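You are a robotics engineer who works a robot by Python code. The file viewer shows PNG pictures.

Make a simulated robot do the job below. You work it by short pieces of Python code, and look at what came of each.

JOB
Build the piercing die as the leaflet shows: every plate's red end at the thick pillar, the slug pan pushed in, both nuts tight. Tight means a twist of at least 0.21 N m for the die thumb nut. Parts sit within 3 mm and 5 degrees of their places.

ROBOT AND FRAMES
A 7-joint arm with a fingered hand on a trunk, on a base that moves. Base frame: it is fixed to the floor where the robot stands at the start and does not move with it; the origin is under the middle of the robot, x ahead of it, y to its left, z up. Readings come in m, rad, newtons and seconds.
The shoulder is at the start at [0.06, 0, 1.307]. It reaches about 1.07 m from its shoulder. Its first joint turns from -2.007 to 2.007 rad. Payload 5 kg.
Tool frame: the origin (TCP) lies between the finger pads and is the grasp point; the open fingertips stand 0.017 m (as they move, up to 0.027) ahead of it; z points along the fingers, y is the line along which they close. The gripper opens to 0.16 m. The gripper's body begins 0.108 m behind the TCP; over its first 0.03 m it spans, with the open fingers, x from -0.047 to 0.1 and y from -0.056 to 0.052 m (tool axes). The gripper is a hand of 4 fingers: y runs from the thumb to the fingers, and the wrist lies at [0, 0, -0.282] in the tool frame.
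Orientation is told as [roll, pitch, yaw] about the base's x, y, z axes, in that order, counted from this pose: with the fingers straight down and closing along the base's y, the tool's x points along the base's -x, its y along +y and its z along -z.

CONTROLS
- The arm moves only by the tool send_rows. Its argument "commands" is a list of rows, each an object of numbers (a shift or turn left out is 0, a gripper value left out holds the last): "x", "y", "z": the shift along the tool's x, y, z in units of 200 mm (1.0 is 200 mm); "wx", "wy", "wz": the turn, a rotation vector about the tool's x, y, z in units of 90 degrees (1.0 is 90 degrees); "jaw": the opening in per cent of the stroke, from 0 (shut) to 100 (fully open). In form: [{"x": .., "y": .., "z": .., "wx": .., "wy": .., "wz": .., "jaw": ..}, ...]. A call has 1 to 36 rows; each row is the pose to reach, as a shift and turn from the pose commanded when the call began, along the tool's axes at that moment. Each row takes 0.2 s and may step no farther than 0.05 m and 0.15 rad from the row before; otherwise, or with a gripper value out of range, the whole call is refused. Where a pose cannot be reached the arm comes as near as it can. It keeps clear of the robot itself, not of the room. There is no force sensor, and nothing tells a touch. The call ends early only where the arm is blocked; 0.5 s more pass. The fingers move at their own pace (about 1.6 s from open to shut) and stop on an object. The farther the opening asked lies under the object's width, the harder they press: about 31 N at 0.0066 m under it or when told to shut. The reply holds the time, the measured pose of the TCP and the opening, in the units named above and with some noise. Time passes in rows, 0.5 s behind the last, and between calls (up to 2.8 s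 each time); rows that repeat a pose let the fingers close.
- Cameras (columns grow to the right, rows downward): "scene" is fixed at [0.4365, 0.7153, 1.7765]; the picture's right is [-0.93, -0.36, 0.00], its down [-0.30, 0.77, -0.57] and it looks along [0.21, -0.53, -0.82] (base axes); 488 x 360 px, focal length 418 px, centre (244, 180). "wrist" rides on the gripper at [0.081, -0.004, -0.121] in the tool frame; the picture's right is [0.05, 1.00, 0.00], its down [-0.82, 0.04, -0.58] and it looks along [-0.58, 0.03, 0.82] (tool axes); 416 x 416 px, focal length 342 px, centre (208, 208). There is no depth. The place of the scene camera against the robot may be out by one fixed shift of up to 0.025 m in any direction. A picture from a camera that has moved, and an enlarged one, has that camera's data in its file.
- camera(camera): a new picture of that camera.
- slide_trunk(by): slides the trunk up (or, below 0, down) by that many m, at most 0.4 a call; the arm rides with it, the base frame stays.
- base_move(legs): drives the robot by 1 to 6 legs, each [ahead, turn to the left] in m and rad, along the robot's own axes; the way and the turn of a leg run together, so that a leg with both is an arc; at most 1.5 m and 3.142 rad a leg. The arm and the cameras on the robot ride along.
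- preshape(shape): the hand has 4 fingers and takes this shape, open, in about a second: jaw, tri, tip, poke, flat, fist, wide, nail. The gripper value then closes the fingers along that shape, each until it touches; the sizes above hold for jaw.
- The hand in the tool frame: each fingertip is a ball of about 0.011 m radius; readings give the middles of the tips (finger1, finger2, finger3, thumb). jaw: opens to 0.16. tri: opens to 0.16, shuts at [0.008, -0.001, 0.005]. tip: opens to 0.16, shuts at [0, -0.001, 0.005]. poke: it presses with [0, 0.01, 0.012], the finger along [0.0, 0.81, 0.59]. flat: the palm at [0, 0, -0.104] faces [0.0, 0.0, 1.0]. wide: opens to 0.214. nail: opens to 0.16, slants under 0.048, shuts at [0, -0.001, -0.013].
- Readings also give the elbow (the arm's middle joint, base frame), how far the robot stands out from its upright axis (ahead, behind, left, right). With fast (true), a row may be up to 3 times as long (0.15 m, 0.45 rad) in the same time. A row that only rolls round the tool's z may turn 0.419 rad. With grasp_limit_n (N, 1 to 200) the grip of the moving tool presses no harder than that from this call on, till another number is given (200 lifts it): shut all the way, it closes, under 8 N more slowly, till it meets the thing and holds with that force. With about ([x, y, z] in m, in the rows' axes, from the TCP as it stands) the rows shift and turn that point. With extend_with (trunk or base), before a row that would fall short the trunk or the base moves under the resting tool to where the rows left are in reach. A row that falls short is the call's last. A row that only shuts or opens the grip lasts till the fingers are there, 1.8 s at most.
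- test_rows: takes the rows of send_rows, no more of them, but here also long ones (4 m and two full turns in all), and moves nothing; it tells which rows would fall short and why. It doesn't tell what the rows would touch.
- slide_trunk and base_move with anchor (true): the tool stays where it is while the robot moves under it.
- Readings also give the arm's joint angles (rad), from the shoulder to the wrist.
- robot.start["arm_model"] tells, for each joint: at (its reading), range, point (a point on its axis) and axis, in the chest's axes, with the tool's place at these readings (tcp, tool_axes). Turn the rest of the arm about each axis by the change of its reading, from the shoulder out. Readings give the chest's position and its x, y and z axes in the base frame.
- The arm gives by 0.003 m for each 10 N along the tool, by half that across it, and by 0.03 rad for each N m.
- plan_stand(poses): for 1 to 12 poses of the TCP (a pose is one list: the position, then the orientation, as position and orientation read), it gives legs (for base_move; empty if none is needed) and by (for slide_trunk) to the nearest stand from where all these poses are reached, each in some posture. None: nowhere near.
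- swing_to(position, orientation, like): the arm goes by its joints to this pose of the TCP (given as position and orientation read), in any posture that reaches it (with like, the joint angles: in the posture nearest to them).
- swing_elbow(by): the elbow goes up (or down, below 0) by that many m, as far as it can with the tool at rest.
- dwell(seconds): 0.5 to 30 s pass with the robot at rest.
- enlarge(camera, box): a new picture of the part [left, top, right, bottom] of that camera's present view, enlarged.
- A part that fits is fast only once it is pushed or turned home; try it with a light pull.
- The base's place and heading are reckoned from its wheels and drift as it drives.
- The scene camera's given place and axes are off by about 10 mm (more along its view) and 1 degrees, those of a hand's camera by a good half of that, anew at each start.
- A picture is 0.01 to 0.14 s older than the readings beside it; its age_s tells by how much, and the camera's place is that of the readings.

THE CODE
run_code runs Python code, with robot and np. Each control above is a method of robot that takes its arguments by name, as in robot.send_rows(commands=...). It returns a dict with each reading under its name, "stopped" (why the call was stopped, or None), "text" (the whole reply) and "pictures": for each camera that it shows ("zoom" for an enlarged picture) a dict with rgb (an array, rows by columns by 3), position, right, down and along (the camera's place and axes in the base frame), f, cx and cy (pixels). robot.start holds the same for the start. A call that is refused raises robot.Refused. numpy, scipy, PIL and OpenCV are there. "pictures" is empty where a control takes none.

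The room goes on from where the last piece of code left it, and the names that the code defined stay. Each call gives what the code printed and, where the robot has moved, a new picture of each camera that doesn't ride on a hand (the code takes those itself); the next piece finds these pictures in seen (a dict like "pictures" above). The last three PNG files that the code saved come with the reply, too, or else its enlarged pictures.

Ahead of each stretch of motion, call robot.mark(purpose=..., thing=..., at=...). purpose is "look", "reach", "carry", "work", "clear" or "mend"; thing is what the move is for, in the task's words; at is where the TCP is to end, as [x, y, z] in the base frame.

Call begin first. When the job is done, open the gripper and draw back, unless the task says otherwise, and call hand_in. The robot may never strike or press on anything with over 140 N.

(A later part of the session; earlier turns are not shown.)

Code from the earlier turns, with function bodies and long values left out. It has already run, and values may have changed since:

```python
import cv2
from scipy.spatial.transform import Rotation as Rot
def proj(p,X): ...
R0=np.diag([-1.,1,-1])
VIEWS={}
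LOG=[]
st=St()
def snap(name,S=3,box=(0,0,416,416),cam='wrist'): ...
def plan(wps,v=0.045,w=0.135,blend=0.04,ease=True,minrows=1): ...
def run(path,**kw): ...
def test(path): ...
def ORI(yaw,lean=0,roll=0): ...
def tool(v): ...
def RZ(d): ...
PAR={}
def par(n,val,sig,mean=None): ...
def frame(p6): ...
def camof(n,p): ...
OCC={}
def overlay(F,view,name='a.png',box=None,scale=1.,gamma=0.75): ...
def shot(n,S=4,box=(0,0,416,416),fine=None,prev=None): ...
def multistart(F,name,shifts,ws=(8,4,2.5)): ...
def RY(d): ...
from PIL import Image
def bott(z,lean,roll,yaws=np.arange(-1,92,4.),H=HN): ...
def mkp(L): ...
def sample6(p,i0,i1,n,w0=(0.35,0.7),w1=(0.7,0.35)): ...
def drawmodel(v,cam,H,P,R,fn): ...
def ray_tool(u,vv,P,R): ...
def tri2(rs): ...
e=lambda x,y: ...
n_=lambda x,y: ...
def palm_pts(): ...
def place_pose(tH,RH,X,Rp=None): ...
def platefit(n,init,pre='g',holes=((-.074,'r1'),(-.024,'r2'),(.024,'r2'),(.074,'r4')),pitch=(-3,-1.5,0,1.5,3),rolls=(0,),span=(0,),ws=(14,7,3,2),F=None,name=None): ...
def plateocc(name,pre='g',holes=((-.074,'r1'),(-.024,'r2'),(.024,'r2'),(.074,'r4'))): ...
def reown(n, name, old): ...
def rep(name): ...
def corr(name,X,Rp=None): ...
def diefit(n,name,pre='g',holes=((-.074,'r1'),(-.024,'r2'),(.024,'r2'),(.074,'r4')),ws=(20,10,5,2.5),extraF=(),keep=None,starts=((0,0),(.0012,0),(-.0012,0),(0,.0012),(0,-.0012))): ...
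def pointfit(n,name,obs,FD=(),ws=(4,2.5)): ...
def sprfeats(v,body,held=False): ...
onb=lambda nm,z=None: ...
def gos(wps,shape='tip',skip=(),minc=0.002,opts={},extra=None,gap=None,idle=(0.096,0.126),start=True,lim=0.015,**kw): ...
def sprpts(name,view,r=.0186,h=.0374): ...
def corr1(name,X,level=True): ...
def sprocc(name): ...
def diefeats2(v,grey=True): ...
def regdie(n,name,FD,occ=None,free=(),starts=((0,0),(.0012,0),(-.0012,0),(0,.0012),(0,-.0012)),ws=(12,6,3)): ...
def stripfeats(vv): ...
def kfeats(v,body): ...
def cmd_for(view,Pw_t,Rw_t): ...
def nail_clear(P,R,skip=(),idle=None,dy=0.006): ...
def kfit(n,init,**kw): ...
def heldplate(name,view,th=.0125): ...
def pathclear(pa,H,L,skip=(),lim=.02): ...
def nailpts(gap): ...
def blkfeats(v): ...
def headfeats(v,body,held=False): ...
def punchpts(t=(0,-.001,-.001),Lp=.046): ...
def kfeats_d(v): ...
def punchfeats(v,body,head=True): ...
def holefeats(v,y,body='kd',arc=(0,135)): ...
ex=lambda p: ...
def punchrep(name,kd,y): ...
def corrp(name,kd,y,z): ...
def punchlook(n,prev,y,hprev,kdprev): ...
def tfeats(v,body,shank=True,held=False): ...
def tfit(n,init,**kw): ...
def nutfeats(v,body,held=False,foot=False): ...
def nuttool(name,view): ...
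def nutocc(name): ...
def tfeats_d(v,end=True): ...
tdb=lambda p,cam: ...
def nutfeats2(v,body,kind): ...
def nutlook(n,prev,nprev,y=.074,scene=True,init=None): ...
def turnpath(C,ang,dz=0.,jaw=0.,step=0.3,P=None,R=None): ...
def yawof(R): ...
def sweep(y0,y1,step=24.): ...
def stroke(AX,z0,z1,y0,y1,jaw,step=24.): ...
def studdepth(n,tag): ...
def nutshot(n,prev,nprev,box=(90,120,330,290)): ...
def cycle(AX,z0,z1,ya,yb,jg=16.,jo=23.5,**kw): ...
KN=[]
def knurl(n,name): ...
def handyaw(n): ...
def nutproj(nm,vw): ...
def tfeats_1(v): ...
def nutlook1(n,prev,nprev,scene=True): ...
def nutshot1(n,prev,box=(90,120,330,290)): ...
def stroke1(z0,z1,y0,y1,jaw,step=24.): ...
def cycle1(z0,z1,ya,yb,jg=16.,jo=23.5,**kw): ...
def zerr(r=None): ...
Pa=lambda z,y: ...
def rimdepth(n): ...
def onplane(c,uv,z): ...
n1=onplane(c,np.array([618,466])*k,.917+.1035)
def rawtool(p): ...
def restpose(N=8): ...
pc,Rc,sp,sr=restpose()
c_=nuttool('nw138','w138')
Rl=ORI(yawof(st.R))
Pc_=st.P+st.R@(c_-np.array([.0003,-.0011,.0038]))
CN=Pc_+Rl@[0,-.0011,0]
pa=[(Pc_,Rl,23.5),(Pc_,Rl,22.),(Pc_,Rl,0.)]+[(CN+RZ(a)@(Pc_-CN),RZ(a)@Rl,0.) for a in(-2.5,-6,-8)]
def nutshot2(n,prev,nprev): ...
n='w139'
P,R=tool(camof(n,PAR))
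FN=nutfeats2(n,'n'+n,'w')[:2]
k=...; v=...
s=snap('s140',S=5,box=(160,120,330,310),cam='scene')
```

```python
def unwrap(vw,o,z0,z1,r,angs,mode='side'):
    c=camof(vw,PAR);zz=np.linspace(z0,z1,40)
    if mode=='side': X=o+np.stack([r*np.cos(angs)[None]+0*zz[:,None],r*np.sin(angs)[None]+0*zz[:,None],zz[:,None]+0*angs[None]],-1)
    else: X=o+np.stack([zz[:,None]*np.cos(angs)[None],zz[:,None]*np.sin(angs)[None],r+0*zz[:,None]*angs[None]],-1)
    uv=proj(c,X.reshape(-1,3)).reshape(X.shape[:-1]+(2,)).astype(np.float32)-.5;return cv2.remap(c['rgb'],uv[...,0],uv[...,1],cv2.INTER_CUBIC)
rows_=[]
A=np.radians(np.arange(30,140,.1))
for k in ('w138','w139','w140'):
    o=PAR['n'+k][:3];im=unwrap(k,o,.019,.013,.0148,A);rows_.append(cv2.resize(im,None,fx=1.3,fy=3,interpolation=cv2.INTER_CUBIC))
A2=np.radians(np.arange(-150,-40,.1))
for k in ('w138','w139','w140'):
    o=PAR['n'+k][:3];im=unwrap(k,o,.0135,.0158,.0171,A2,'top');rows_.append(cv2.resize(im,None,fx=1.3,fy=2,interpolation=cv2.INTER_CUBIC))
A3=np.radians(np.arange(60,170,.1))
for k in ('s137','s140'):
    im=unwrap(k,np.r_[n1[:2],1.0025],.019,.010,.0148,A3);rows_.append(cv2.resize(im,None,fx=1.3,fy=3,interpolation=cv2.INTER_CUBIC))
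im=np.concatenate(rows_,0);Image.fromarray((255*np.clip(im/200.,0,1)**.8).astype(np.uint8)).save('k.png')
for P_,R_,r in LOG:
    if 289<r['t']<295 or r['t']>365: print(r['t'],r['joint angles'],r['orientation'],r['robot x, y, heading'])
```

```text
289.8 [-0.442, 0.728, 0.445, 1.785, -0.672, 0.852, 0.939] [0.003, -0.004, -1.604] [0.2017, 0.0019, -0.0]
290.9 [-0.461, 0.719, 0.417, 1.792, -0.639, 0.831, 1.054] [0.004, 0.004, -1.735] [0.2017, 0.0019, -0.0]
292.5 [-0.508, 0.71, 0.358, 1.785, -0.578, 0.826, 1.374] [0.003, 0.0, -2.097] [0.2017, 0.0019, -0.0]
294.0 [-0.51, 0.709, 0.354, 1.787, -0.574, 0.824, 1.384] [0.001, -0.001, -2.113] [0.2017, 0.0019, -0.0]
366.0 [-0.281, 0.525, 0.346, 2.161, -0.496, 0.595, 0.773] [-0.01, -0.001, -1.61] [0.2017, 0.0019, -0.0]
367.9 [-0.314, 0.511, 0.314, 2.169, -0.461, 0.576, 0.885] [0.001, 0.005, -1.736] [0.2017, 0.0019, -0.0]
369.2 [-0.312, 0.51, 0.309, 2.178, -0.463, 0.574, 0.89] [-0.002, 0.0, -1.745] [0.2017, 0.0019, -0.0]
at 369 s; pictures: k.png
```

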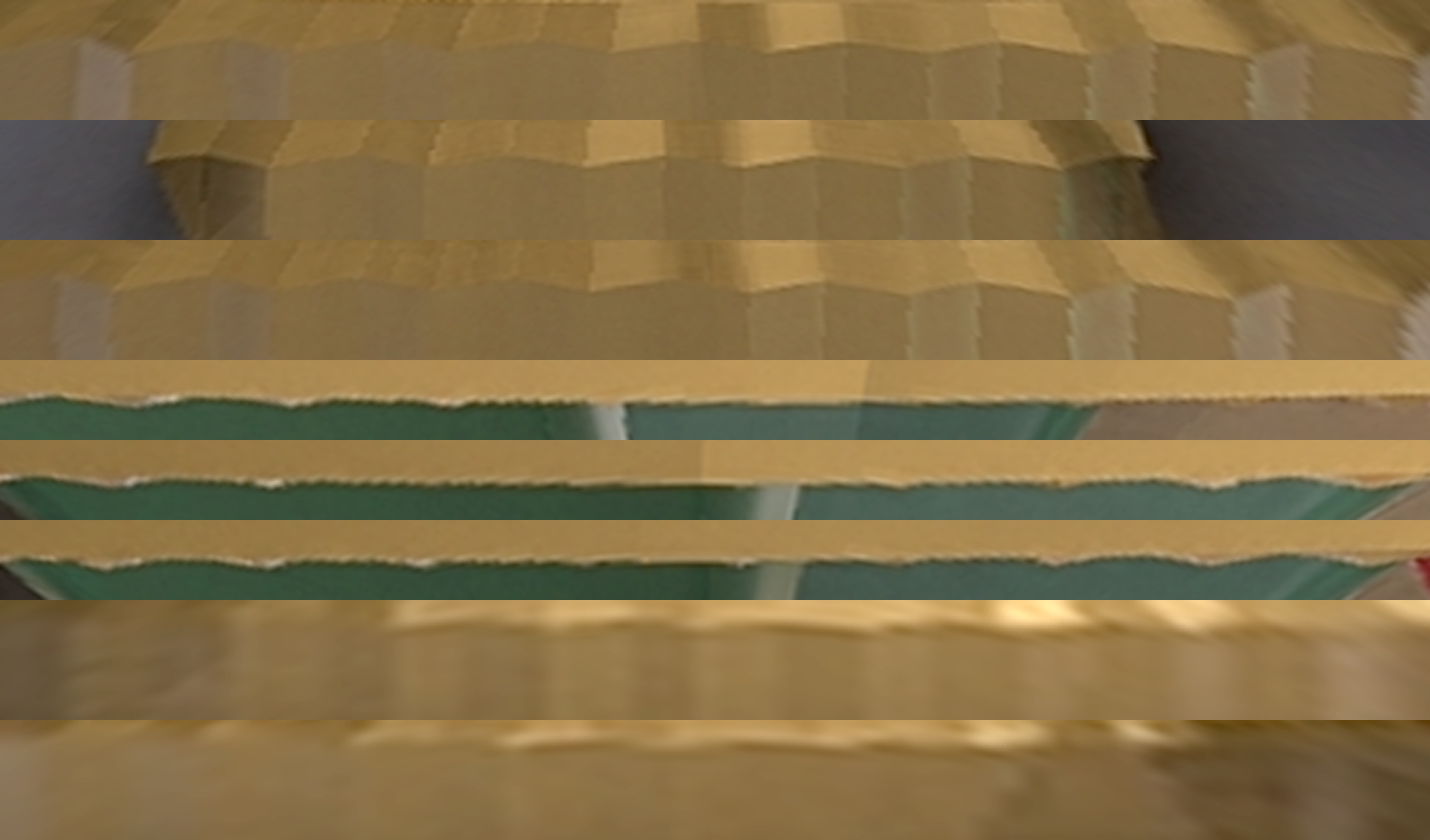

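```python
c_=nuttool('nw140','w140')
Rl=st.R.copy();Pc_=st.P+st.R@(c_-np.array([.0015,-.0011,.0043]));print(Pc_)
robot.mark(purpose='work',thing='second die thumb nut',at=[float(x) for x in Pc_])
CN=Pc_+Rl@[.0010,-.0011,0]
JT=14.3
pa=[(Pc_,Rl,22.),(Pc_,Rl,JT)]+[(CN+RZ(a)@(Pc_-CN),RZ(a)@Rl,JT) for a in(-3,-8,-13,-16)]
run(pa,grasp_limit_n=200);print('lag',round(zerr(),4));print(np.round(st.r['fingertips'],4))
nutshot2('w141','w140','w140')
def knurlrows(ks):
    A=np.radians(np.arange(20,130,.1));rows_=[]
    for k in ks:
        im=unwrap(k,PAR['n'+k][:3],.019,.013,.0148,A);rows_.append(cv2.resize(im,None,fx=1.3,fy=3,interpolation=cv2.INTER_CUBIC))
    Image.fromarray((255*np.clip(np.concatenate(rows_,0)/200.,0,1)**.8).astype(np.uint8)).save('k.png')
knurlrows(('w138','w140','w141'))
for k in ('w140','w141'):
    v=VIEWS[k];print(k,Rot.from_matrix(v['Rc'].T@rawtool(v)[1]).as_rotvec().round(4),(v['Rc'].T@(rawtool(v)[0]-v['Pc'])).round(4),PAR['n'+k][:3].round(4))
```

```text
nut grip point in tool [ 0.9  -0.31  2.61] axis [ 0.01  -0.007 -1.   ]
[0.6205 0.2385 1.021 ]
t 371.6 stop None pos [0.6202, 0.2382, 1.0208] err mm [ 0.1 -0.1 -0.2] rot err [ 0.001 -0.003  0.012] gap 0.0249 q [-0.37, 0.497, 0.243, 2.178, -0.391, 0.567, 1.103] chest [0.1998, -0.0011, 1.3085]
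lag 0.0119
[[ 0.0303  0.0953  0.0032]
 [ 0.0009  0.0192  0.0036]
 [-0.0301  0.0937  0.0042]
 [-0.0004 -0.0224  0.0025]]
nut grip point in tool [ 0.91 -1.38  4.64] axis [ 0.013 -0.004 -1.   ]
87 rim depth 1.4000000000000001
w140 [-0.489  -0.465   1.4615] [ 0.0786 -0.0048 -0.1205] [0.6174 0.2377 1.0055]
w141 [-0.4931 -0.4609  1.4577] [ 0.0797 -0.0059 -0.1198] [0.6165 0.2387 1.0044]
at 372 s; pictures: scene, w.png, k.png
```

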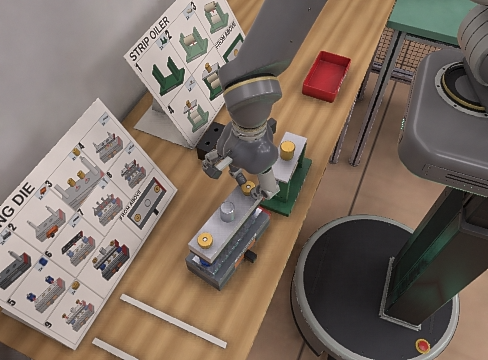

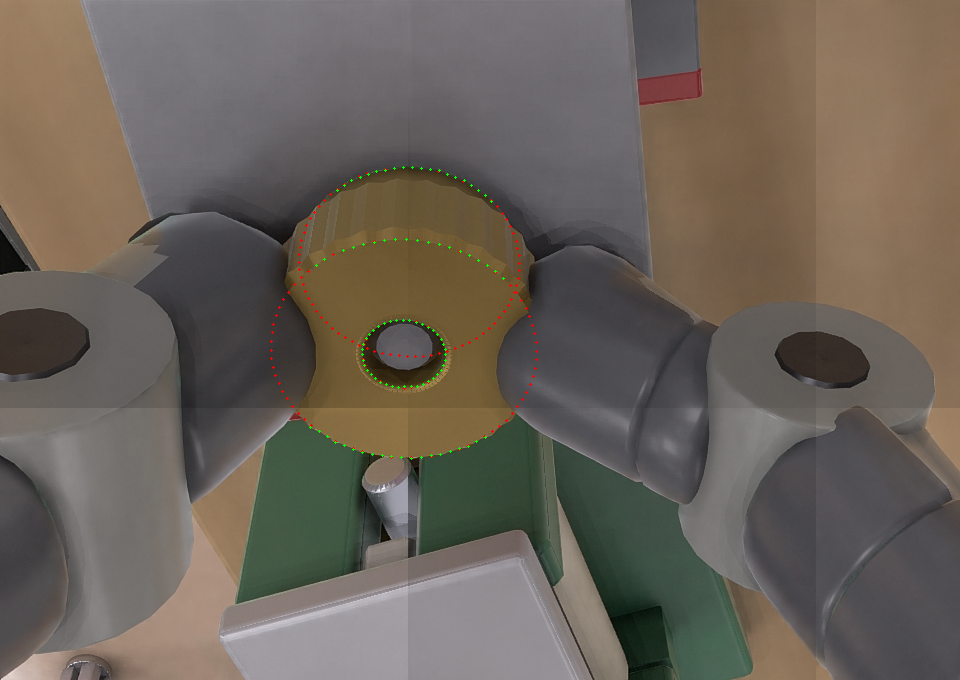

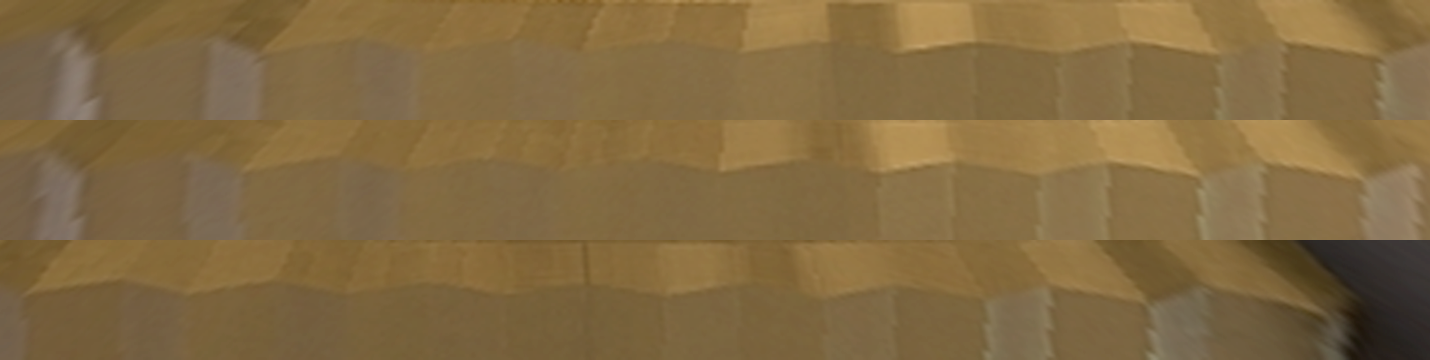

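```python
P_,R_=st.P.copy(),st.R.copy()
run([(CN+RZ(a)@(P_-CN),RZ(a)@R_,JT) for a in(-3,-7.5,-10)]);print('lag',round(zerr(),4));print(np.round(st.r['fingertips'],4))
nutshot2('w142','w141','w141')
knurlrows(('w138','w140','w141','w142'))
for k in ('w140','w141','w142'):
    v=VIEWS[k];print(k,Rot.from_matrix(rawtool(v)[1]@(v['Rc']@(VIEWS['w140']['Rc'].T@rawtool(VIEWS['w140'])[1])).T).as_rotvec().round(4),PAR['n'+k][:3].round(4))
```

```text
t 372.7 stop None pos [0.6191, 0.2366, 1.0215] err mm [-0.7 -1.6  0.5] rot err [-0.    -0.002  0.005] gap 0.0225 q [-0.412, 0.489, 0.197, 2.183, -0.344, 0.562, 1.246] chest [0.1996, -0.0013, 1.3084]
lag 0.0054
[[ 0.0305  0.0949  0.004 ]
 [ 0.0002  0.0209  0.0057]
 [-0.03    0.0951  0.004 ]
 [ 0.0004 -0.0216  0.0032]]
nut grip point in tool [ 3.3  -0.33  5.46] axis [ 0.009 -0.    -1.   ]
86 rim depth 1.3800000000000001
w140 [-0.  0. -0.] [0.6174 0.2377 1.0055]
w141 [-0.0019 -0.0033  0.0051] [0.6165 0.2387 1.0044]
w142 [-0.0022 -0.0019  0.0011] [0.6169 0.2401 1.0039]
at 373 s; pictures: scene, w.png, k.png
```

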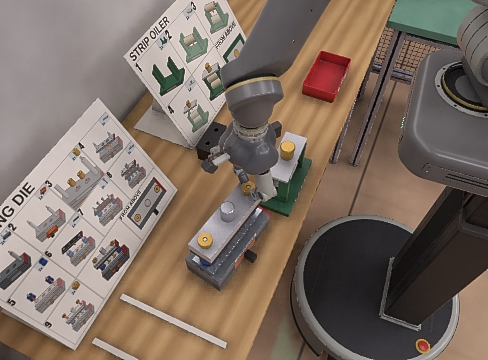

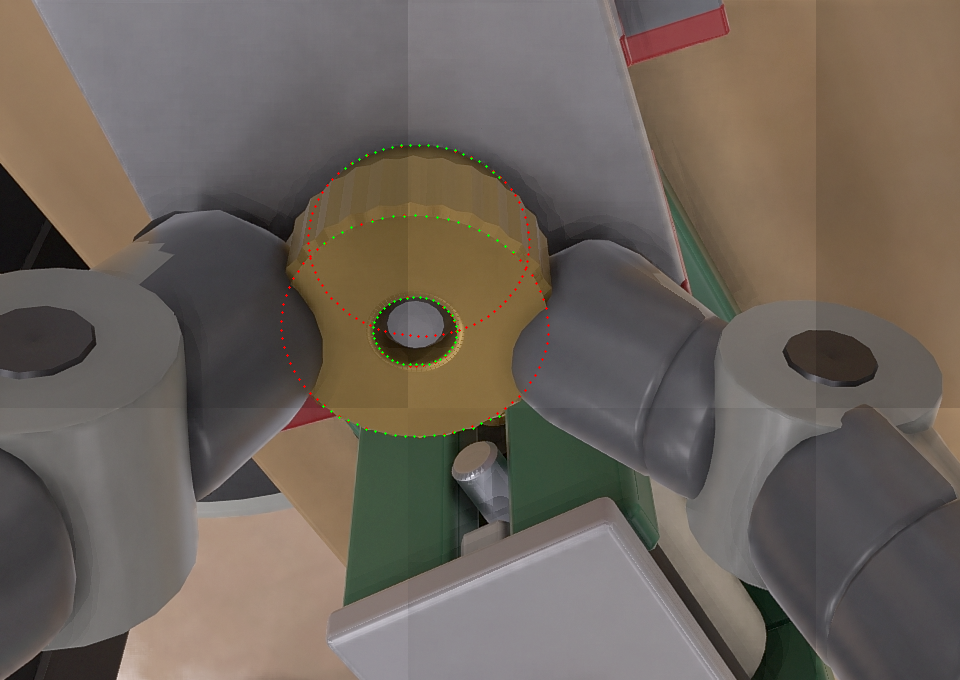

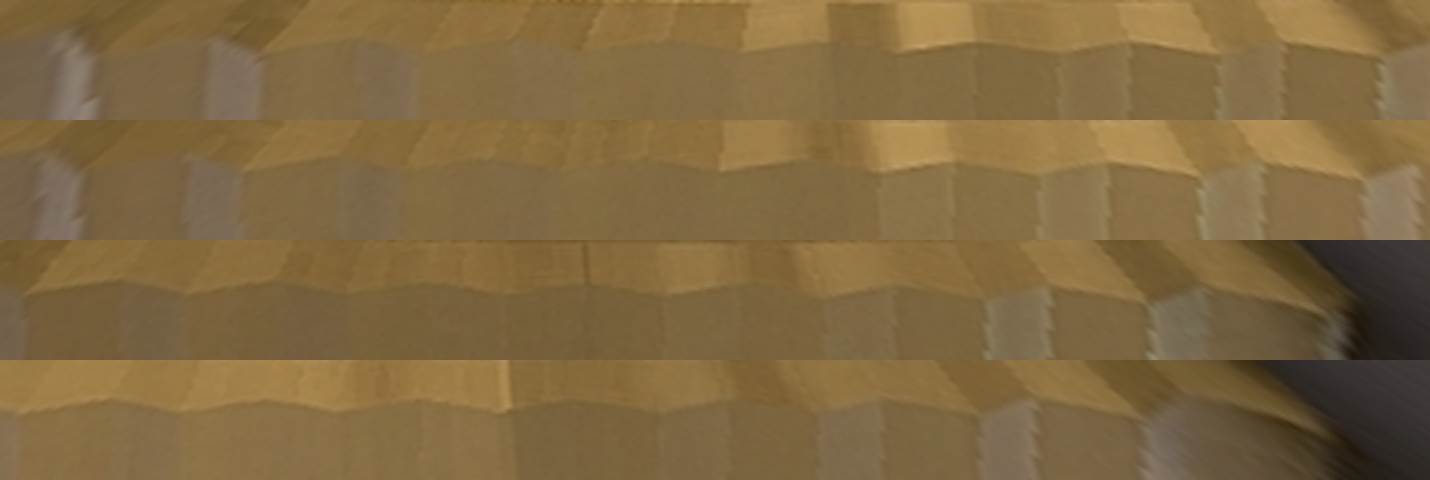

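```python
robot.mark(purpose='clear',thing='second die thumb nut',at=[float(x) for x in st.P])
run([(st.P.copy(),st.R.copy(),25.)]);print('lag',round(zerr(),4));print(np.round(st.r['fingertips'],4))
nutshot2('w143','w141','w141')
knurlrows(('w138','w140','w141','w142','w143'))
def camlag(k,ref):
    v=VIEWS[k];w=VIEWS[ref];return Rot.from_matrix(rawtool(v)[1]@(v['Rc']@(w['Rc'].T@rawtool(w)[1])).T).as_rotvec()
for k in ('w139','w140','w141','w142','w143'): print(k,camlag(k,'w143').round(4),VIEWS[k]['r']['joint angles'],np.round(VIEWS[k]['r']['position']-VIEWS[k]['Pc'],4))
for k in ('w112','w113','w114','w115','w116','w117','w118','w119','w120','w121','w122','w126','w127','w129','w130','w131','w132','w133','w134'): print(k,camlag(k,'w122').round(4),np.round(VIEWS[k]['r']['position']-VIEWS[k]['Pc'],4))
```

```text
t 374.2 stop None pos [0.6186, 0.2377, 1.0206] err mm [-1.2 -0.5 -0.4] rot err [-0.002 -0.003  0.006] gap 0.0422 q [-0.415, 0.49, 0.194, 2.182, -0.346, 0.56, 1.25] chest [0.1998, -0.0012, 1.3085]
lag 0.0064
[[ 0.0298  0.1251 -0.0143]
 [-0.0008  0.03    0.0061]
 [-0.0297  0.124  -0.0137]
 [ 0.0005 -0.0331  0.0039]]
nut grip point in tool [ 1.78 -0.89  4.44] axis [ 0.01   0.004 -1.   ]
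84 rim depth 1.42
w139 [0.0055 0.0023 0.0049] [-0.314, 0.511, 0.314, 2.169, -0.461, 0.576, 0.885] [ 0.0011  0.0053 -0.0004]
w140 [ 0.0021  0.0054 -0.0014] [-0.312, 0.51, 0.309, 2.178, -0.463, 0.574, 0.89] [ 0.0004 -0.001  -0.0012]
w141 [0.0016 0.0013 0.0037] [-0.37, 0.497, 0.243, 2.178, -0.391, 0.567, 1.103] [ 0.0001 -0.0001 -0.0002]
w142 [ 0.0021  0.002  -0.0003] [-0.412, 0.489, 0.197, 2.183, -0.344, 0.562, 1.246] [-0.0007 -0.0016  0.0005]
w143 [-0.  0. -0.] [-0.415, 0.49, 0.194, 2.182, -0.346, 0.56, 1.25] [-0.0012 -0.0005 -0.0004]
w112 [ 0.0064  0.0011 -0.0027] [ 0.0007 -0.0004  0.0001]
w113 [ 0.0047  0.0008 -0.0015] [-0.0001 -0.0009  0.0007]
w114 [ 0.0031  0.0029 -0.001 ] [-0.0001 -0.0009  0.0008]
w115 [ 0.003  -0.0002 -0.004 ] [ 0.0001 -0.0012  0.0012]
w116 [-0.0024  0.0038  0.0009] [-0.0008 -0.0012  0.0012]
w117 [-0.0019  0.002  -0.0006] [-0.0005 -0.0036 -0.0005]
w118 [ 0.002  -0.0006  0.009 ] [-0.0001 -0.0027  0.001 ]
w119 [-0.0022 -0.0003 -0.0005] [ 0.0002 -0.001   0.0012]
w120 [ 0.0061 -0.0017  0.0083] [-0.0009  0.      0.0022]
w121 [ 0.0007 -0.001   0.0163] [-0.0007  0.0005  0.0023]
w122 [ 0. -0.  0.] [-0.0013 -0.0003  0.0022]
w126 [ 0.005   0.0051 -0.0026] [-0.0007  0.      0.0012]
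w127 [ 0.0023  0.0049 -0.0017] [-0.0004 -0.0013  0.0008]
w129 [-0.0014 -0.0051 -0.0018] [-0.0005 -0.0007  0.0002]
w130 [ 0.0056 -0.0021 -0.0008] [-0.0005 -0.001  -0.0005]
w131 [ 0.0006 -0.0005 -0.0041] [-0.001  -0.0003  0.0011]
w132 [ 0.0024 -0.0038 -0.0005] [-0.0009  0.0004  0.0002]
w133 [ 0.0021 -0.0033  0.0043] [-0.0002 -0.0015  0.0003]
w134 [ 0.001  -0.003  -0.0067] [-0.0001 -0.0006  0.0032]
at 374 s; pictures: scene, w.png, k.png
```

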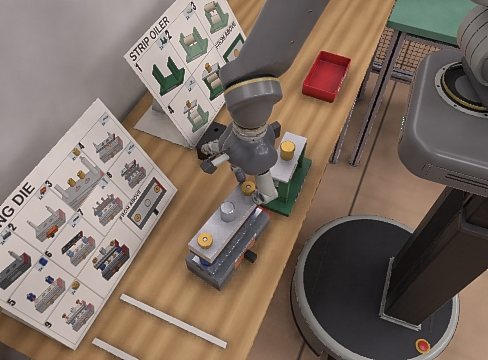

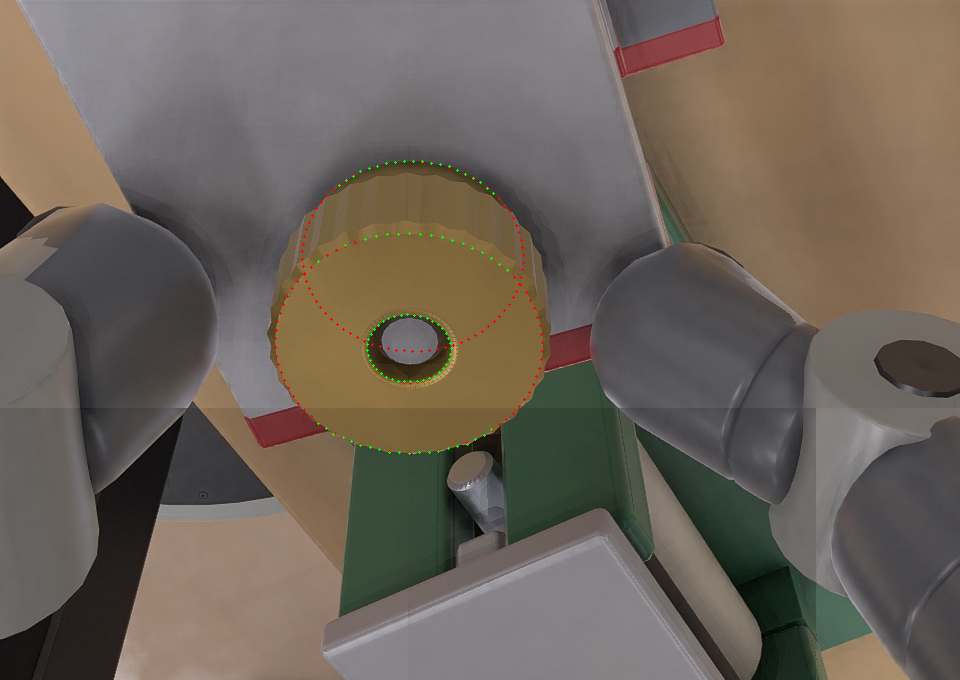

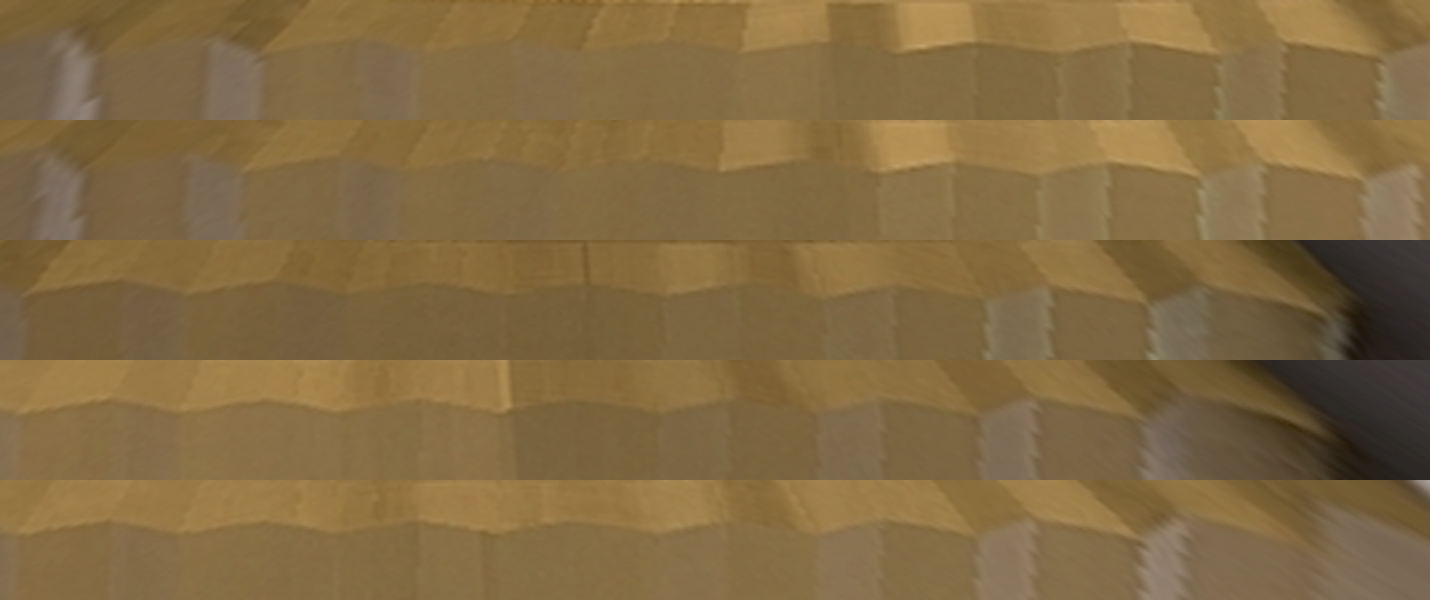

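```python
from scipy.optimize import least_squares
def edgepts(c,ch,o,R,z,r,angs,w,pol=None):
    rr=np.linspace(-w,w,41);u=np.cos(angs)[:,None]*R[:,0]+np.sin(angs)[:,None]*R[:,1]
    X=o+R[:,2]*z+(r+rr)[None,:,None]*u[:,None,:];uv=proj(c,X.reshape(-1,3)).reshape(X.shape[:-1]+(2,)).astype(np.float32)
    S=cv2.remap(ch,uv[...,0]-.5,uv[...,1]-.5,cv2.INTER_CUBIC);S=cv2.GaussianBlur(S,(0,0),sigmaX=1.5,sigmaY=.01)
    G=np.diff(S,axis=1);G=np.abs(G) if pol is None else np.maximum(G*pol,0);i=np.clip(G.argmax(1),3,36);out=[]
    for k,j in enumerate(i):
        g=G[k,j-3:j+4]**2;t=(g*np.arange(j-3,j+4)).sum()/max(g.sum(),1e-9)+.5;a=int(t);out.append(uv[k,a]+(uv[k,a+1]-uv[k,a])*(t-a))
    return np.array(out),G.max(1)
def rim2(n,show=None):
    o,R0_=frame(PAR['n'+n]);c=camof(n,PAR);P,Rt=tool(c);ez=np.array([0,0,1.]);ex=Rt[:,0]-ez*(Rt[:,0]@ez);ex/=np.linalg.norm(ex);R=np.c_[ex,np.cross(ez,ex),ez]
    top=o+R0_[:,2]*.018;g=c['rgb'].astype(np.float32);B=g[...,2].copy();Y=g.sum(2)
    d0=rimdepth(n)/1000;A=np.linspace(0,2*np.pi,96,endpoint=False)
    def cen(uv,z):
        W=np.array([onplane(c,q,z) for q in uv])-top;W=np.c_[W@R[:,0],W@R[:,1]]
        f=least_squares(lambda p:np.hypot(W[:,0]-p[0],W[:,1]-p[1])-p[2],[0,0,np.hypot(*W.T).mean()],loss='cauchy',f_scale=.00004);return f.x
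    us,_=edgepts(c,B,top,R,-d0,.00295,A,.0004,-1);uh,_=edgepts(c,Y,top,R,0,PAR['nRh'][0],A,.00035,1)
    s=cen(us,top[2]);h=cen(uh,top[2]);v=np.array(c['position'])-top;tn=(v@R[:,0])/v[2]
    return round((s[0]-h[0])/tn*1000,3),round((s[1]-h[1])*1000,3),round(s[2]*1000,3),round(h[2]*1000,3)
for n in ('w115','w116','w117','w118','w119','w120','w121','w122','w131','w132','w133','w134','w136','w138','w139','w140','w141','w142','w143'): print(n,round(yawof(VIEWS[n]['Rc'])),rim2(n))
A=np.radians(np.arange(15,125,.1));rows_=[]
for k in ('w117','w118','w119','w120','w121','w122'):
    im=unwrap(k,PAR['n'+k][:3],.019,.013,.0148,A);rows_.append(cv2.resize(im,None,fx=1.3,fy=3,interpolation=cv2.INTER_CUBIC))
Image.fromarray((255*np.clip(np.concatenate(rows_,0)/200.,0,1)**.8).astype(np.uint8)).save('k.png')
```

```text
w115 -138 (np.float64(2.281), np.float64(-0.054), np.float64(2.947), np.float64(4.501))
w116 -60 (np.float64(1.55), np.float64(-0.023), np.float64(2.963), np.float64(4.404))
w117 -100 (np.float64(1.467), np.float64(-0.017), np.float64(2.955), np.float64(4.408))
w118 -136 (np.float64(1.468), np.float64(-0.029), np.float64(2.967), np.float64(4.446))
w119 -92 (np.float64(1.405), np.float64(-0.019), np.float64(2.961), np.float64(4.411))
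w120 -100 (np.float64(1.414), np.float64(-0.008), np.float64(2.955), np.float64(4.408))
w121 -121 (np.float64(1.387), np.float64(-0.01), np.float64(2.964), np.float64(4.423))
w122 -121 (np.float64(1.431), np.float64(-0.021), np.float64(2.962), np.float64(4.419))
w131 125 (np.float64(2.164), np.float64(-0.017), np.float64(2.949), np.float64(4.417))
w132 125 (np.float64(1.799), np.float64(-0.019), np.float64(2.969), np.float64(4.423))
w133 -100 (np.float64(1.866), np.float64(-0.017), np.float64(2.947), np.float64(4.419))
w134 -160 (np.float64(1.663), np.float64(-0.004), np.float64(2.966), np.float64(4.433))
w136 -115 (np.float64(1.583), np.float64(0.016), np.float64(2.951), np.float64(4.41))
w138 -92 (np.float64(1.456), np.float64(-0.042), np.float64(2.954), np.float64(4.403))
w139 -100 (np.float64(1.442), np.float64(-0.006), np.float64(2.945), np.float64(4.383))
w140 -100 (np.float64(1.444), np.float64(-0.005), np.float64(2.951), np.float64(4.401))
w141 -116 (np.float64(1.413), np.float64(-0.012), np.float64(2.955), np.float64(4.407))
w142 -126 (np.float64(1.4), np.float64(-0.005), np.float64(2.954), np.float64(4.395))
w143 -126 (np.float64(1.441), np.float64(-0.01), np.float64(2.951), np.float64(4.398))
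at 374 s; pictures: k.png
```

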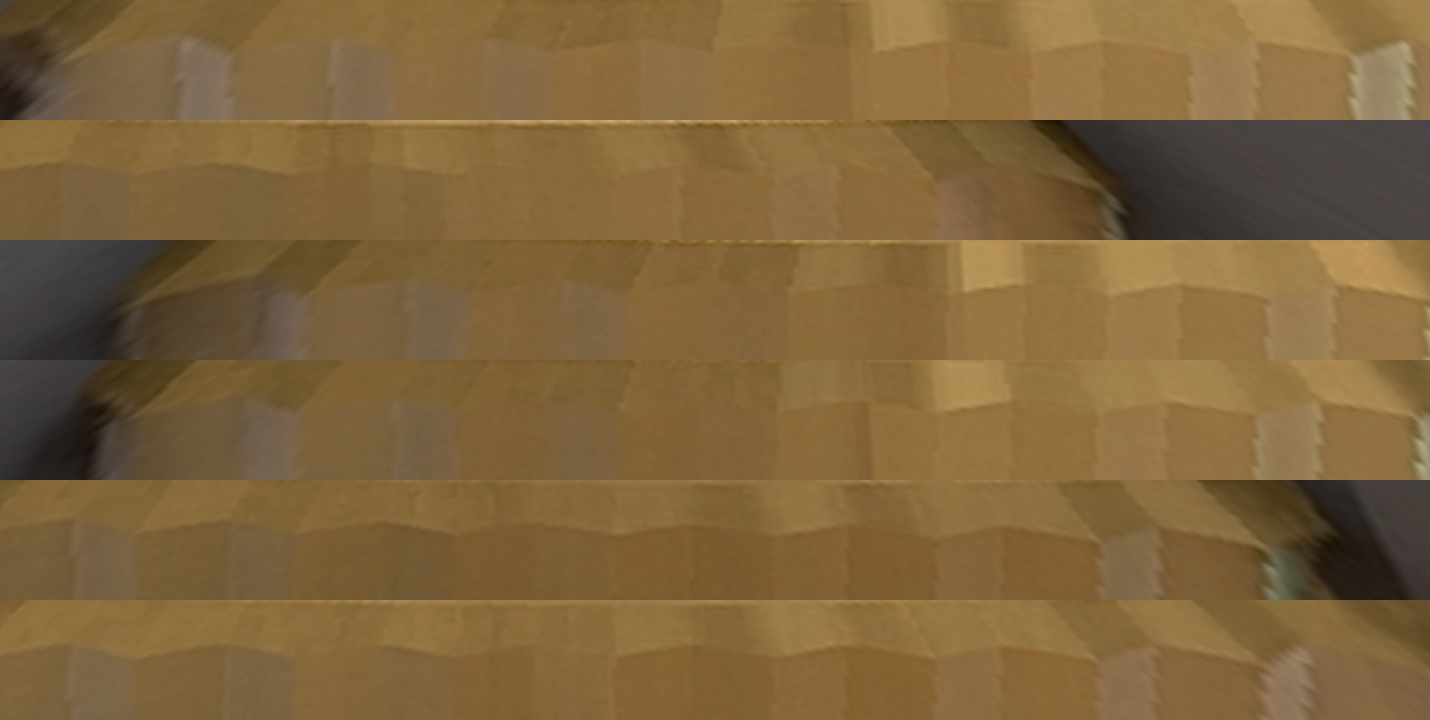

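```python
c_=nuttool('nw143','w143')
CN=st.P+st.R@c_*np.array([1,1,0])
Rl=RZ(28)@st.R;Pc_=CN-Rl@np.array([.001,-.0011,0])+[0,0,.0005];print(Pc_,yawof(Rl))
robot.mark(purpose='work',thing='second die thumb nut',at=[float(x) for x in Pc_])
run(plan([(Pc_,Rl,23.5)],w=.2),fast=True);print('lag',round(zerr(),4))
nutshot2('w144','w143','w143');print(rim2('w144'),camlag('w144','w143').round(4))
```

```text
nut grip point in tool [ 1.78 -0.89  4.44] axis [ 0.01   0.004 -1.   ]
[0.6211 0.239  1.0215] -98.24620501606249
t 375.6 stop None pos [0.6192, 0.2381, 1.0204] err mm [-1.9 -0.9 -1.1] rot err [ 0.005 -0.002  0.006] gap 0.0374 q [-0.295, 0.506, 0.326, 2.18, -0.475, 0.574, 0.862] chest [0.1999, -0.0012, 1.3083]
lag 0.0057
nut grip point in tool [ 0.65 -1.22  4.22] axis [ 0.012  0.001 -1.   ]
86 rim depth 1.4400000000000002
(np.float64(1.468), np.float64(-0.013), np.float64(2.953), np.float64(4.396)) [ 0.0046  0.001  -0.    ]
at 376 s; pictures: scene, w.png
```

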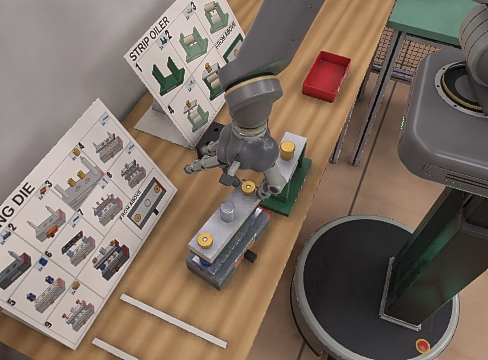

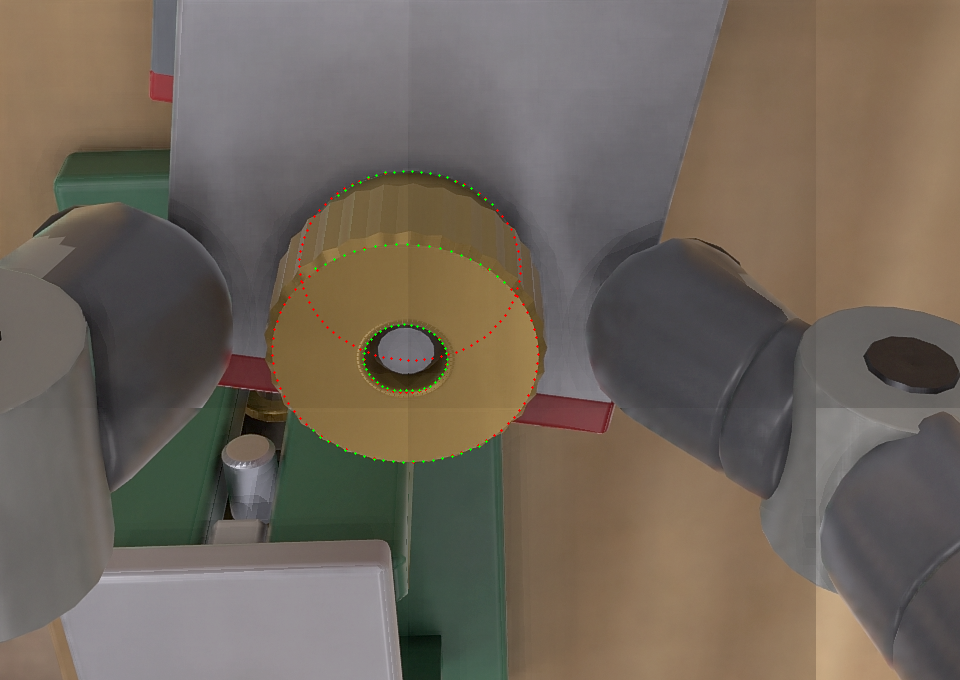

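```python
E0=np.array(st.r['position'])-st.P;Z0=.0057
JT=12.
P_,R_=st.P+[0,0,.0005],st.R.copy();CN=P_+R_@[.0006,-.0012,0]
pose=lambda a:(CN+RZ(a)@(P_-CN),RZ(a)@R_,JT)
ang=0;RES=[]
for i in range(4):
    pa=([(P_,R_,JT)] if i==0 else [])+[pose(ang-2.5),pose(ang-5)];ang-=5
    r=run(pa,grasp_limit_n=200);e=np.array(r['position'])-st.P-E0;lag=zerr()-Z0
    snap('q%d'%i,S=1);print(ang,'lag',round(lag,4),'cam',camlag('q%d'%i,'w144').round(4),'creep',(e*1000).round(1),np.round(r['fingertips'],4)[[1,3]].tolist())
    if r['stopped'] or lag>=.010 or np.linalg.norm(e[:2])>.003 or e[2]>.003: break
if np.linalg.norm(e[:2])>.004 or e[2]>.004:
    run([(st.P.copy(),st.R.copy(),25.)]);print('opened; lag',round(zerr()-Z0,4))
nutshot2('w145','w144','w144');print(rim2('w145'),camlag('w145','w144').round(4))
knurlrows(('w143','w144','w145'))
```

```text
t 377.9 stop None pos [0.6207, 0.2398, 1.0198] err mm [-0.4  0.9 -2.2] rot err [ 0.005 -0.002  0.008] gap 0.0276 q [-0.314, 0.503, 0.305, 2.18, -0.452, 0.572, 0.932] chest [0.1999, -0.0011, 1.3083]
-5 lag 0.0023 cam [ 0.0005 -0.      0.0014] creep [ 1.6  1.8 -1.1] [[-0.0003, 0.0227, 0.0038], [0.0002, -0.0228, 0.0033]]
t 378.6 stop None pos [0.6208, 0.2396, 1.0199] err mm [-0.2  0.7 -2.1] rot err [ 0.004 -0.006  0.011] gap 0.027 q [-0.335, 0.499, 0.283, 2.18, -0.431, 0.567, 1.002] chest [0.1999, -0.0012, 1.3083]
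-10 lag 0.0055 cam [-0.002  -0.0008  0.0022] creep [ 1.7  1.7 -1. ] [[-0.0003, 0.0227, 0.0038], [0.0002, -0.0228, 0.0033]]
t 379.2 stop None pos [0.6208, 0.2395, 1.0201] err mm [-0.1  0.7 -1.9] rot err [-0.001  0.001  0.016] gap 0.0268 q [-0.351, 0.499, 0.264, 2.173, -0.41, 0.578, 1.059] chest [0.1997, -0.001, 1.3083]
-15 lag 0.0098 cam [-0.0046  0.0058  0.0066] creep [ 1.8  1.7 -0.8] [[-0.0003, 0.0227, 0.0038], [0.0002, -0.0228, 0.0033]]
t 379.9 stop None pos [0.621, 0.2398, 1.02] err mm [ 0.2  1.1 -2. ] rot err [-0.002  0.001  0.014] gap 0.0268 q [-0.372, 0.497, 0.241, 2.175, -0.387, 0.572, 1.133] chest [0.1998, -0.001, 1.3083]
-20 lag 0.0081 cam [-0.0029  0.0035  0.0067] creep [ 2.1  2.  -0.9] [[-0.0003, 0.0227, 0.0038], [0.0002, -0.0228, 0.0033]]
nut grip point in tool [-0.17 -1.04  5.19] axis [ 0.01  -0.003 -1.   ]
89 rim depth 1.4000000000000001
(np.float64(1.397), np.float64(-0.014), np.float64(2.955), np.float64(4.396)) [-0.0029  0.0035  0.0067]
at 380 s; pictures: scene, w.png, k.png
```

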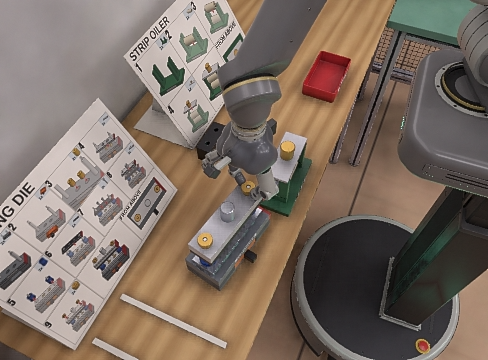

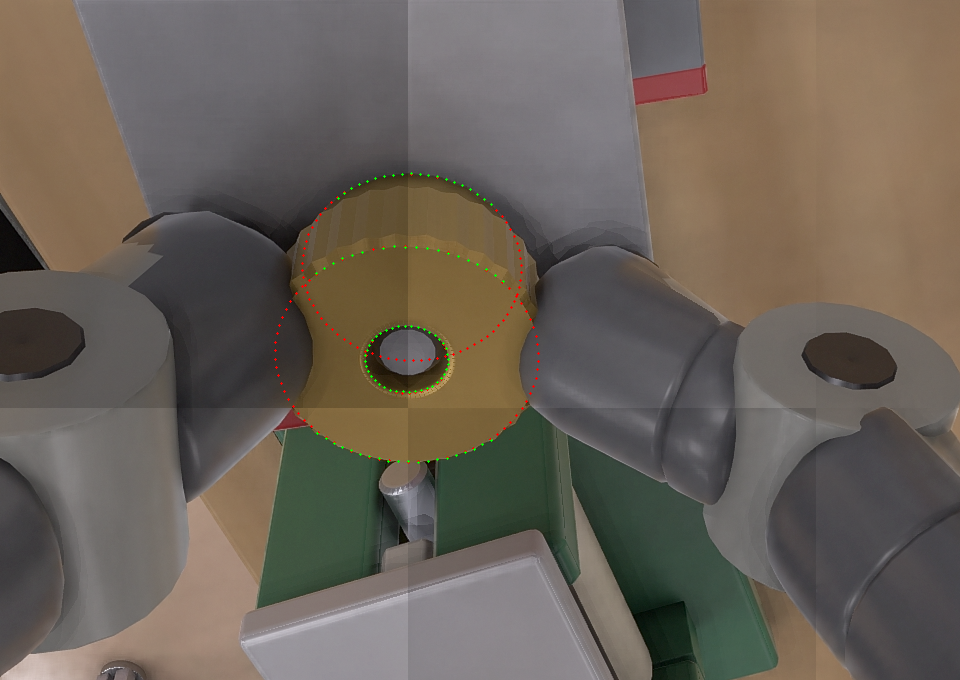

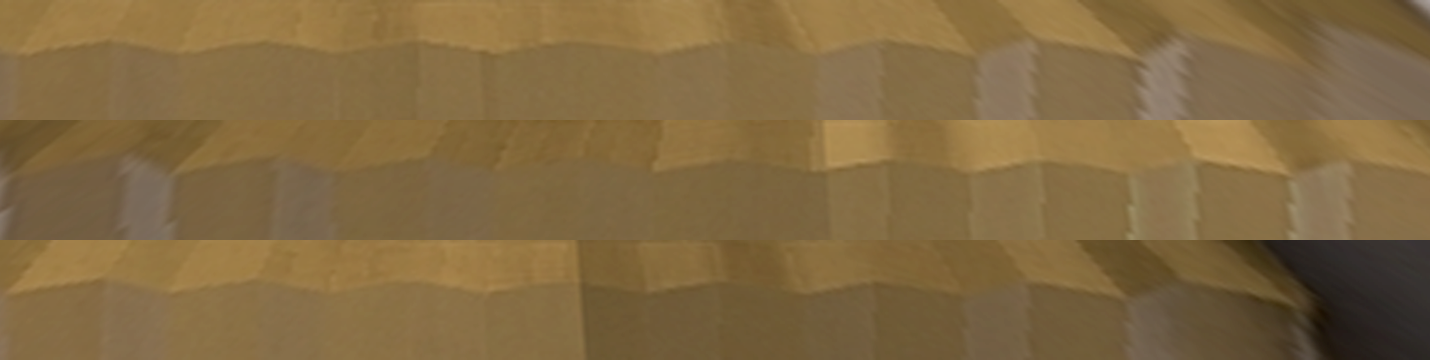

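```python
JT=0.
for i in range(4,6):
    pa=([pose(ang)] if i==4 else [])+[pose(ang-3),pose(ang-6)];ang-=6
    r=run(pa,grasp_limit_n=200);e=np.array(r['position'])-st.P-E0;lag=zerr()-Z0
    snap('q%d'%i,S=1);print(ang,'lag',round(lag,4),'cam',camlag('q%d'%i,'w144').round(4),'creep',(e*1000).round(1),np.round(r['fingertips'],4)[[1,3]].tolist())
    if r['stopped'] or lag>=.011 or np.linalg.norm(e[:2])>.0045 or e[2]>.003: break
if np.linalg.norm(e[:2])>.0045 or e[2]>.003:
    run([(st.P.copy(),st.R.copy(),25.)]);print('opened; lag',round(zerr()-Z0,4))
nutshot2('w146','w144','w144');print(rim2('w146'),camlag('w146','w144').round(4))
knurlrows(('w143','w144','w145','w146'))
```

```text
t 381.0 stop None pos [0.621, 0.2398, 1.0201] err mm [ 0.3  1.2 -1.9] rot err [ 0.    -0.001  0.017] gap 0.0271 q [-0.396, 0.494, 0.215, 2.175, -0.363, 0.567, 1.215] chest [0.1997, -0.001, 1.3083]
-26 lag 0.0108 cam [-0.0018  0.0028  0.0113] creep [ 2.2  2.1 -0.8] [[-0.0003, 0.0227, 0.0038], [0.0002, -0.0228, 0.0033]]
t 381.8 stop None pos [0.6204, 0.2388, 1.021] err mm [-0.2  0.2 -1. ] rot err [-0.002 -0.004  0.021] gap 0.0268 q [-0.422, 0.489, 0.187, 2.178, -0.337, 0.564, 1.299] chest [0.2001, -0.001, 1.3083]
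-32 lag 0.0155 cam [-0.0033  0.0004  0.0122] creep [1.8 1.2 0.1] [[-0.0003, 0.0227, 0.0038], [0.0002, -0.0228, 0.0033]]
nut grip point in tool [ 0.19 -0.87  5.55] axis [ 0.012  0.005 -1.   ]
89 rim depth 1.3800000000000001
(np.float64(1.406), np.float64(-0.004), np.float64(2.956), np.float64(4.406)) [-0.0033  0.0004  0.0122]
at 382 s; pictures: scene, w.png, k.png
```

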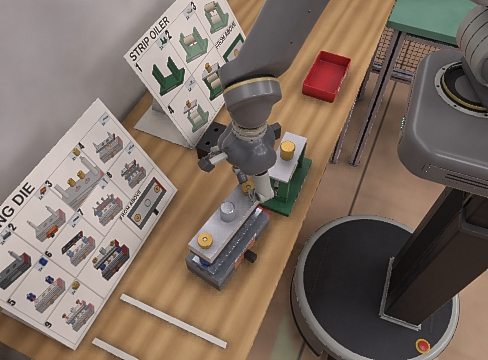

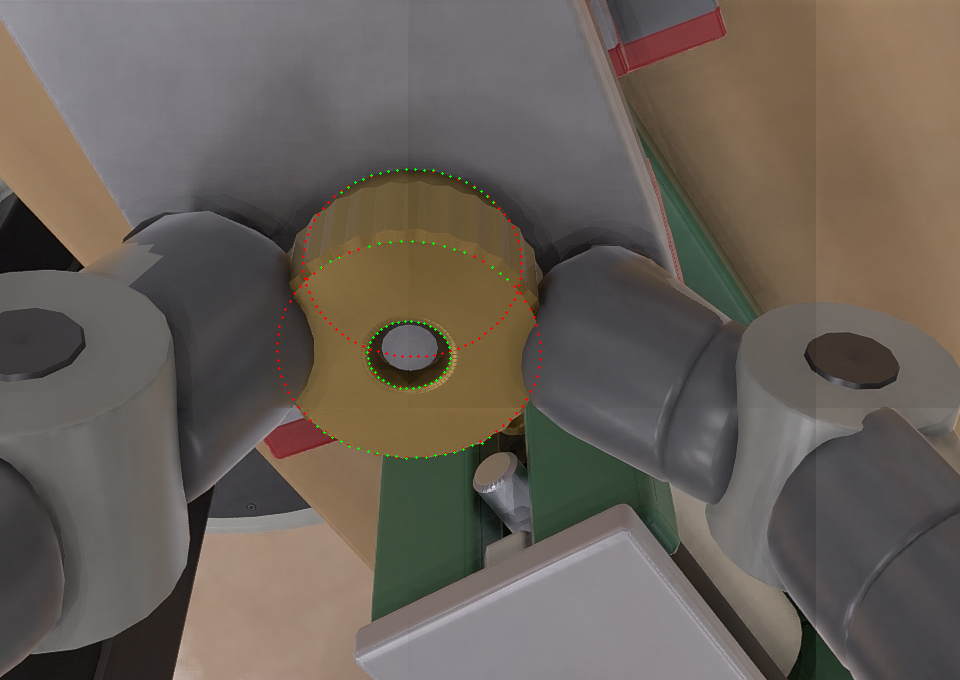

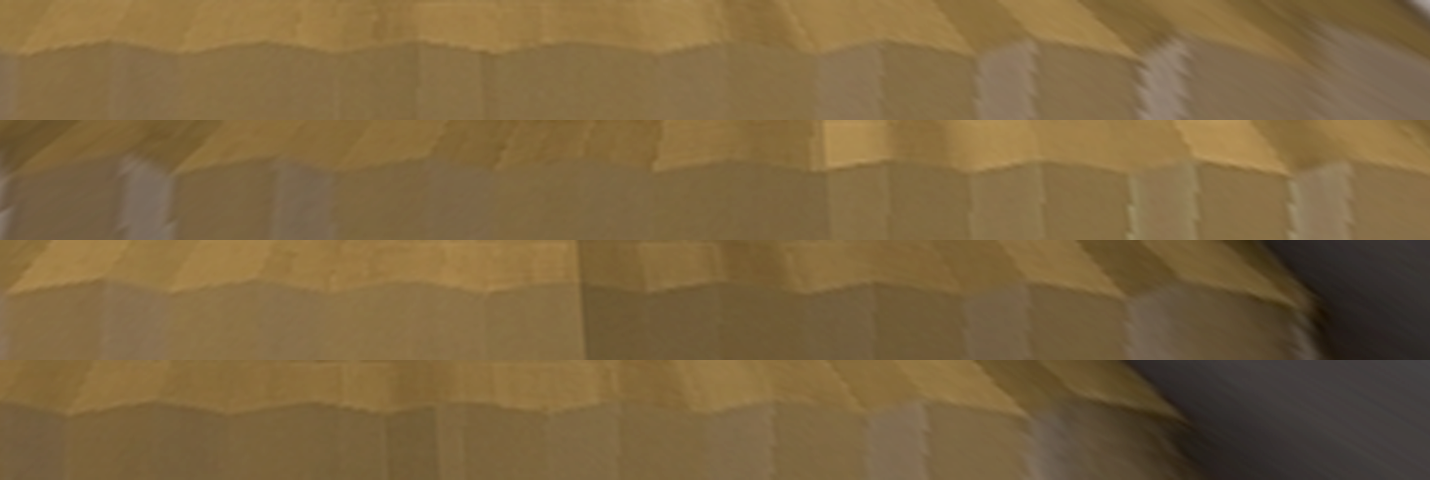

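```python
robot.mark(purpose='clear',thing='second die thumb nut',at=[float(x) for x in st.P])
run([(st.P.copy(),st.R.copy(),25.)]);print('lag',round(zerr()-Z0,4))
nutshot2('w147','w144','w144');print(rim2('w147'),camlag('w147','w144').round(4),camlag('w146','w147').round(4),VIEWS['w146']['r']['joint angles'],st.r['joint angles'])
knurlrows(('w144','w145','w146','w147'))
wps=[(st.P+[0,0,.06],st.R,40),([.55,.17,1.16],ORI(-115),60),([.50,.08,1.19],ORI(-105),60)]
pth=plan(wps,blend=.03);print(len(pth),clear2(pth,'tip',('table',),.03,None,None,False));test(pth)
```

```text
t 383.3 stop None pos [0.6203, 0.2383, 1.0214] err mm [-0.3 -0.3 -0.6] rot err [ 0.    -0.001  0.006] gap 0.039 q [-0.422, 0.489, 0.185, 2.178, -0.333, 0.565, 1.306] chest [0.1998, -0.0011, 1.3083]
lag 0.0005
nut grip point in tool [ 0.75 -1.1   5.7 ] axis [ 0.01   0.002 -1.   ]
80 rim depth 1.4400000000000002
(np.float64(1.458), np.float64(-0.013), np.float64(2.954), np.float64(4.396)) [-0.0038  0.0012  0.0009] [ 0.0005 -0.0009  0.0113] [-0.422, 0.489, 0.187, 2.178, -0.337, 0.564, 1.299] [-0.422, 0.489, 0.185, 2.178, -0.333, 0.565, 1.306]
9 {'pil1': (0.0297, 'f2', 0), 'stud1': (0.0214, 'f2', 0), 'top': (0.0201, 'th', 0), 'nut1': (0.0113, 'f2', 0)}
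every row is in reach
fingertips at the last pose, as now bent (base frame): [[0.625, 0.077, 1.201], [0.529, 0.071, 1.183], [0.61, 0.019, 1.201], [0.469, 0.087, 1.185]]
at 383 s; pictures: scene, w.png, k.png
```

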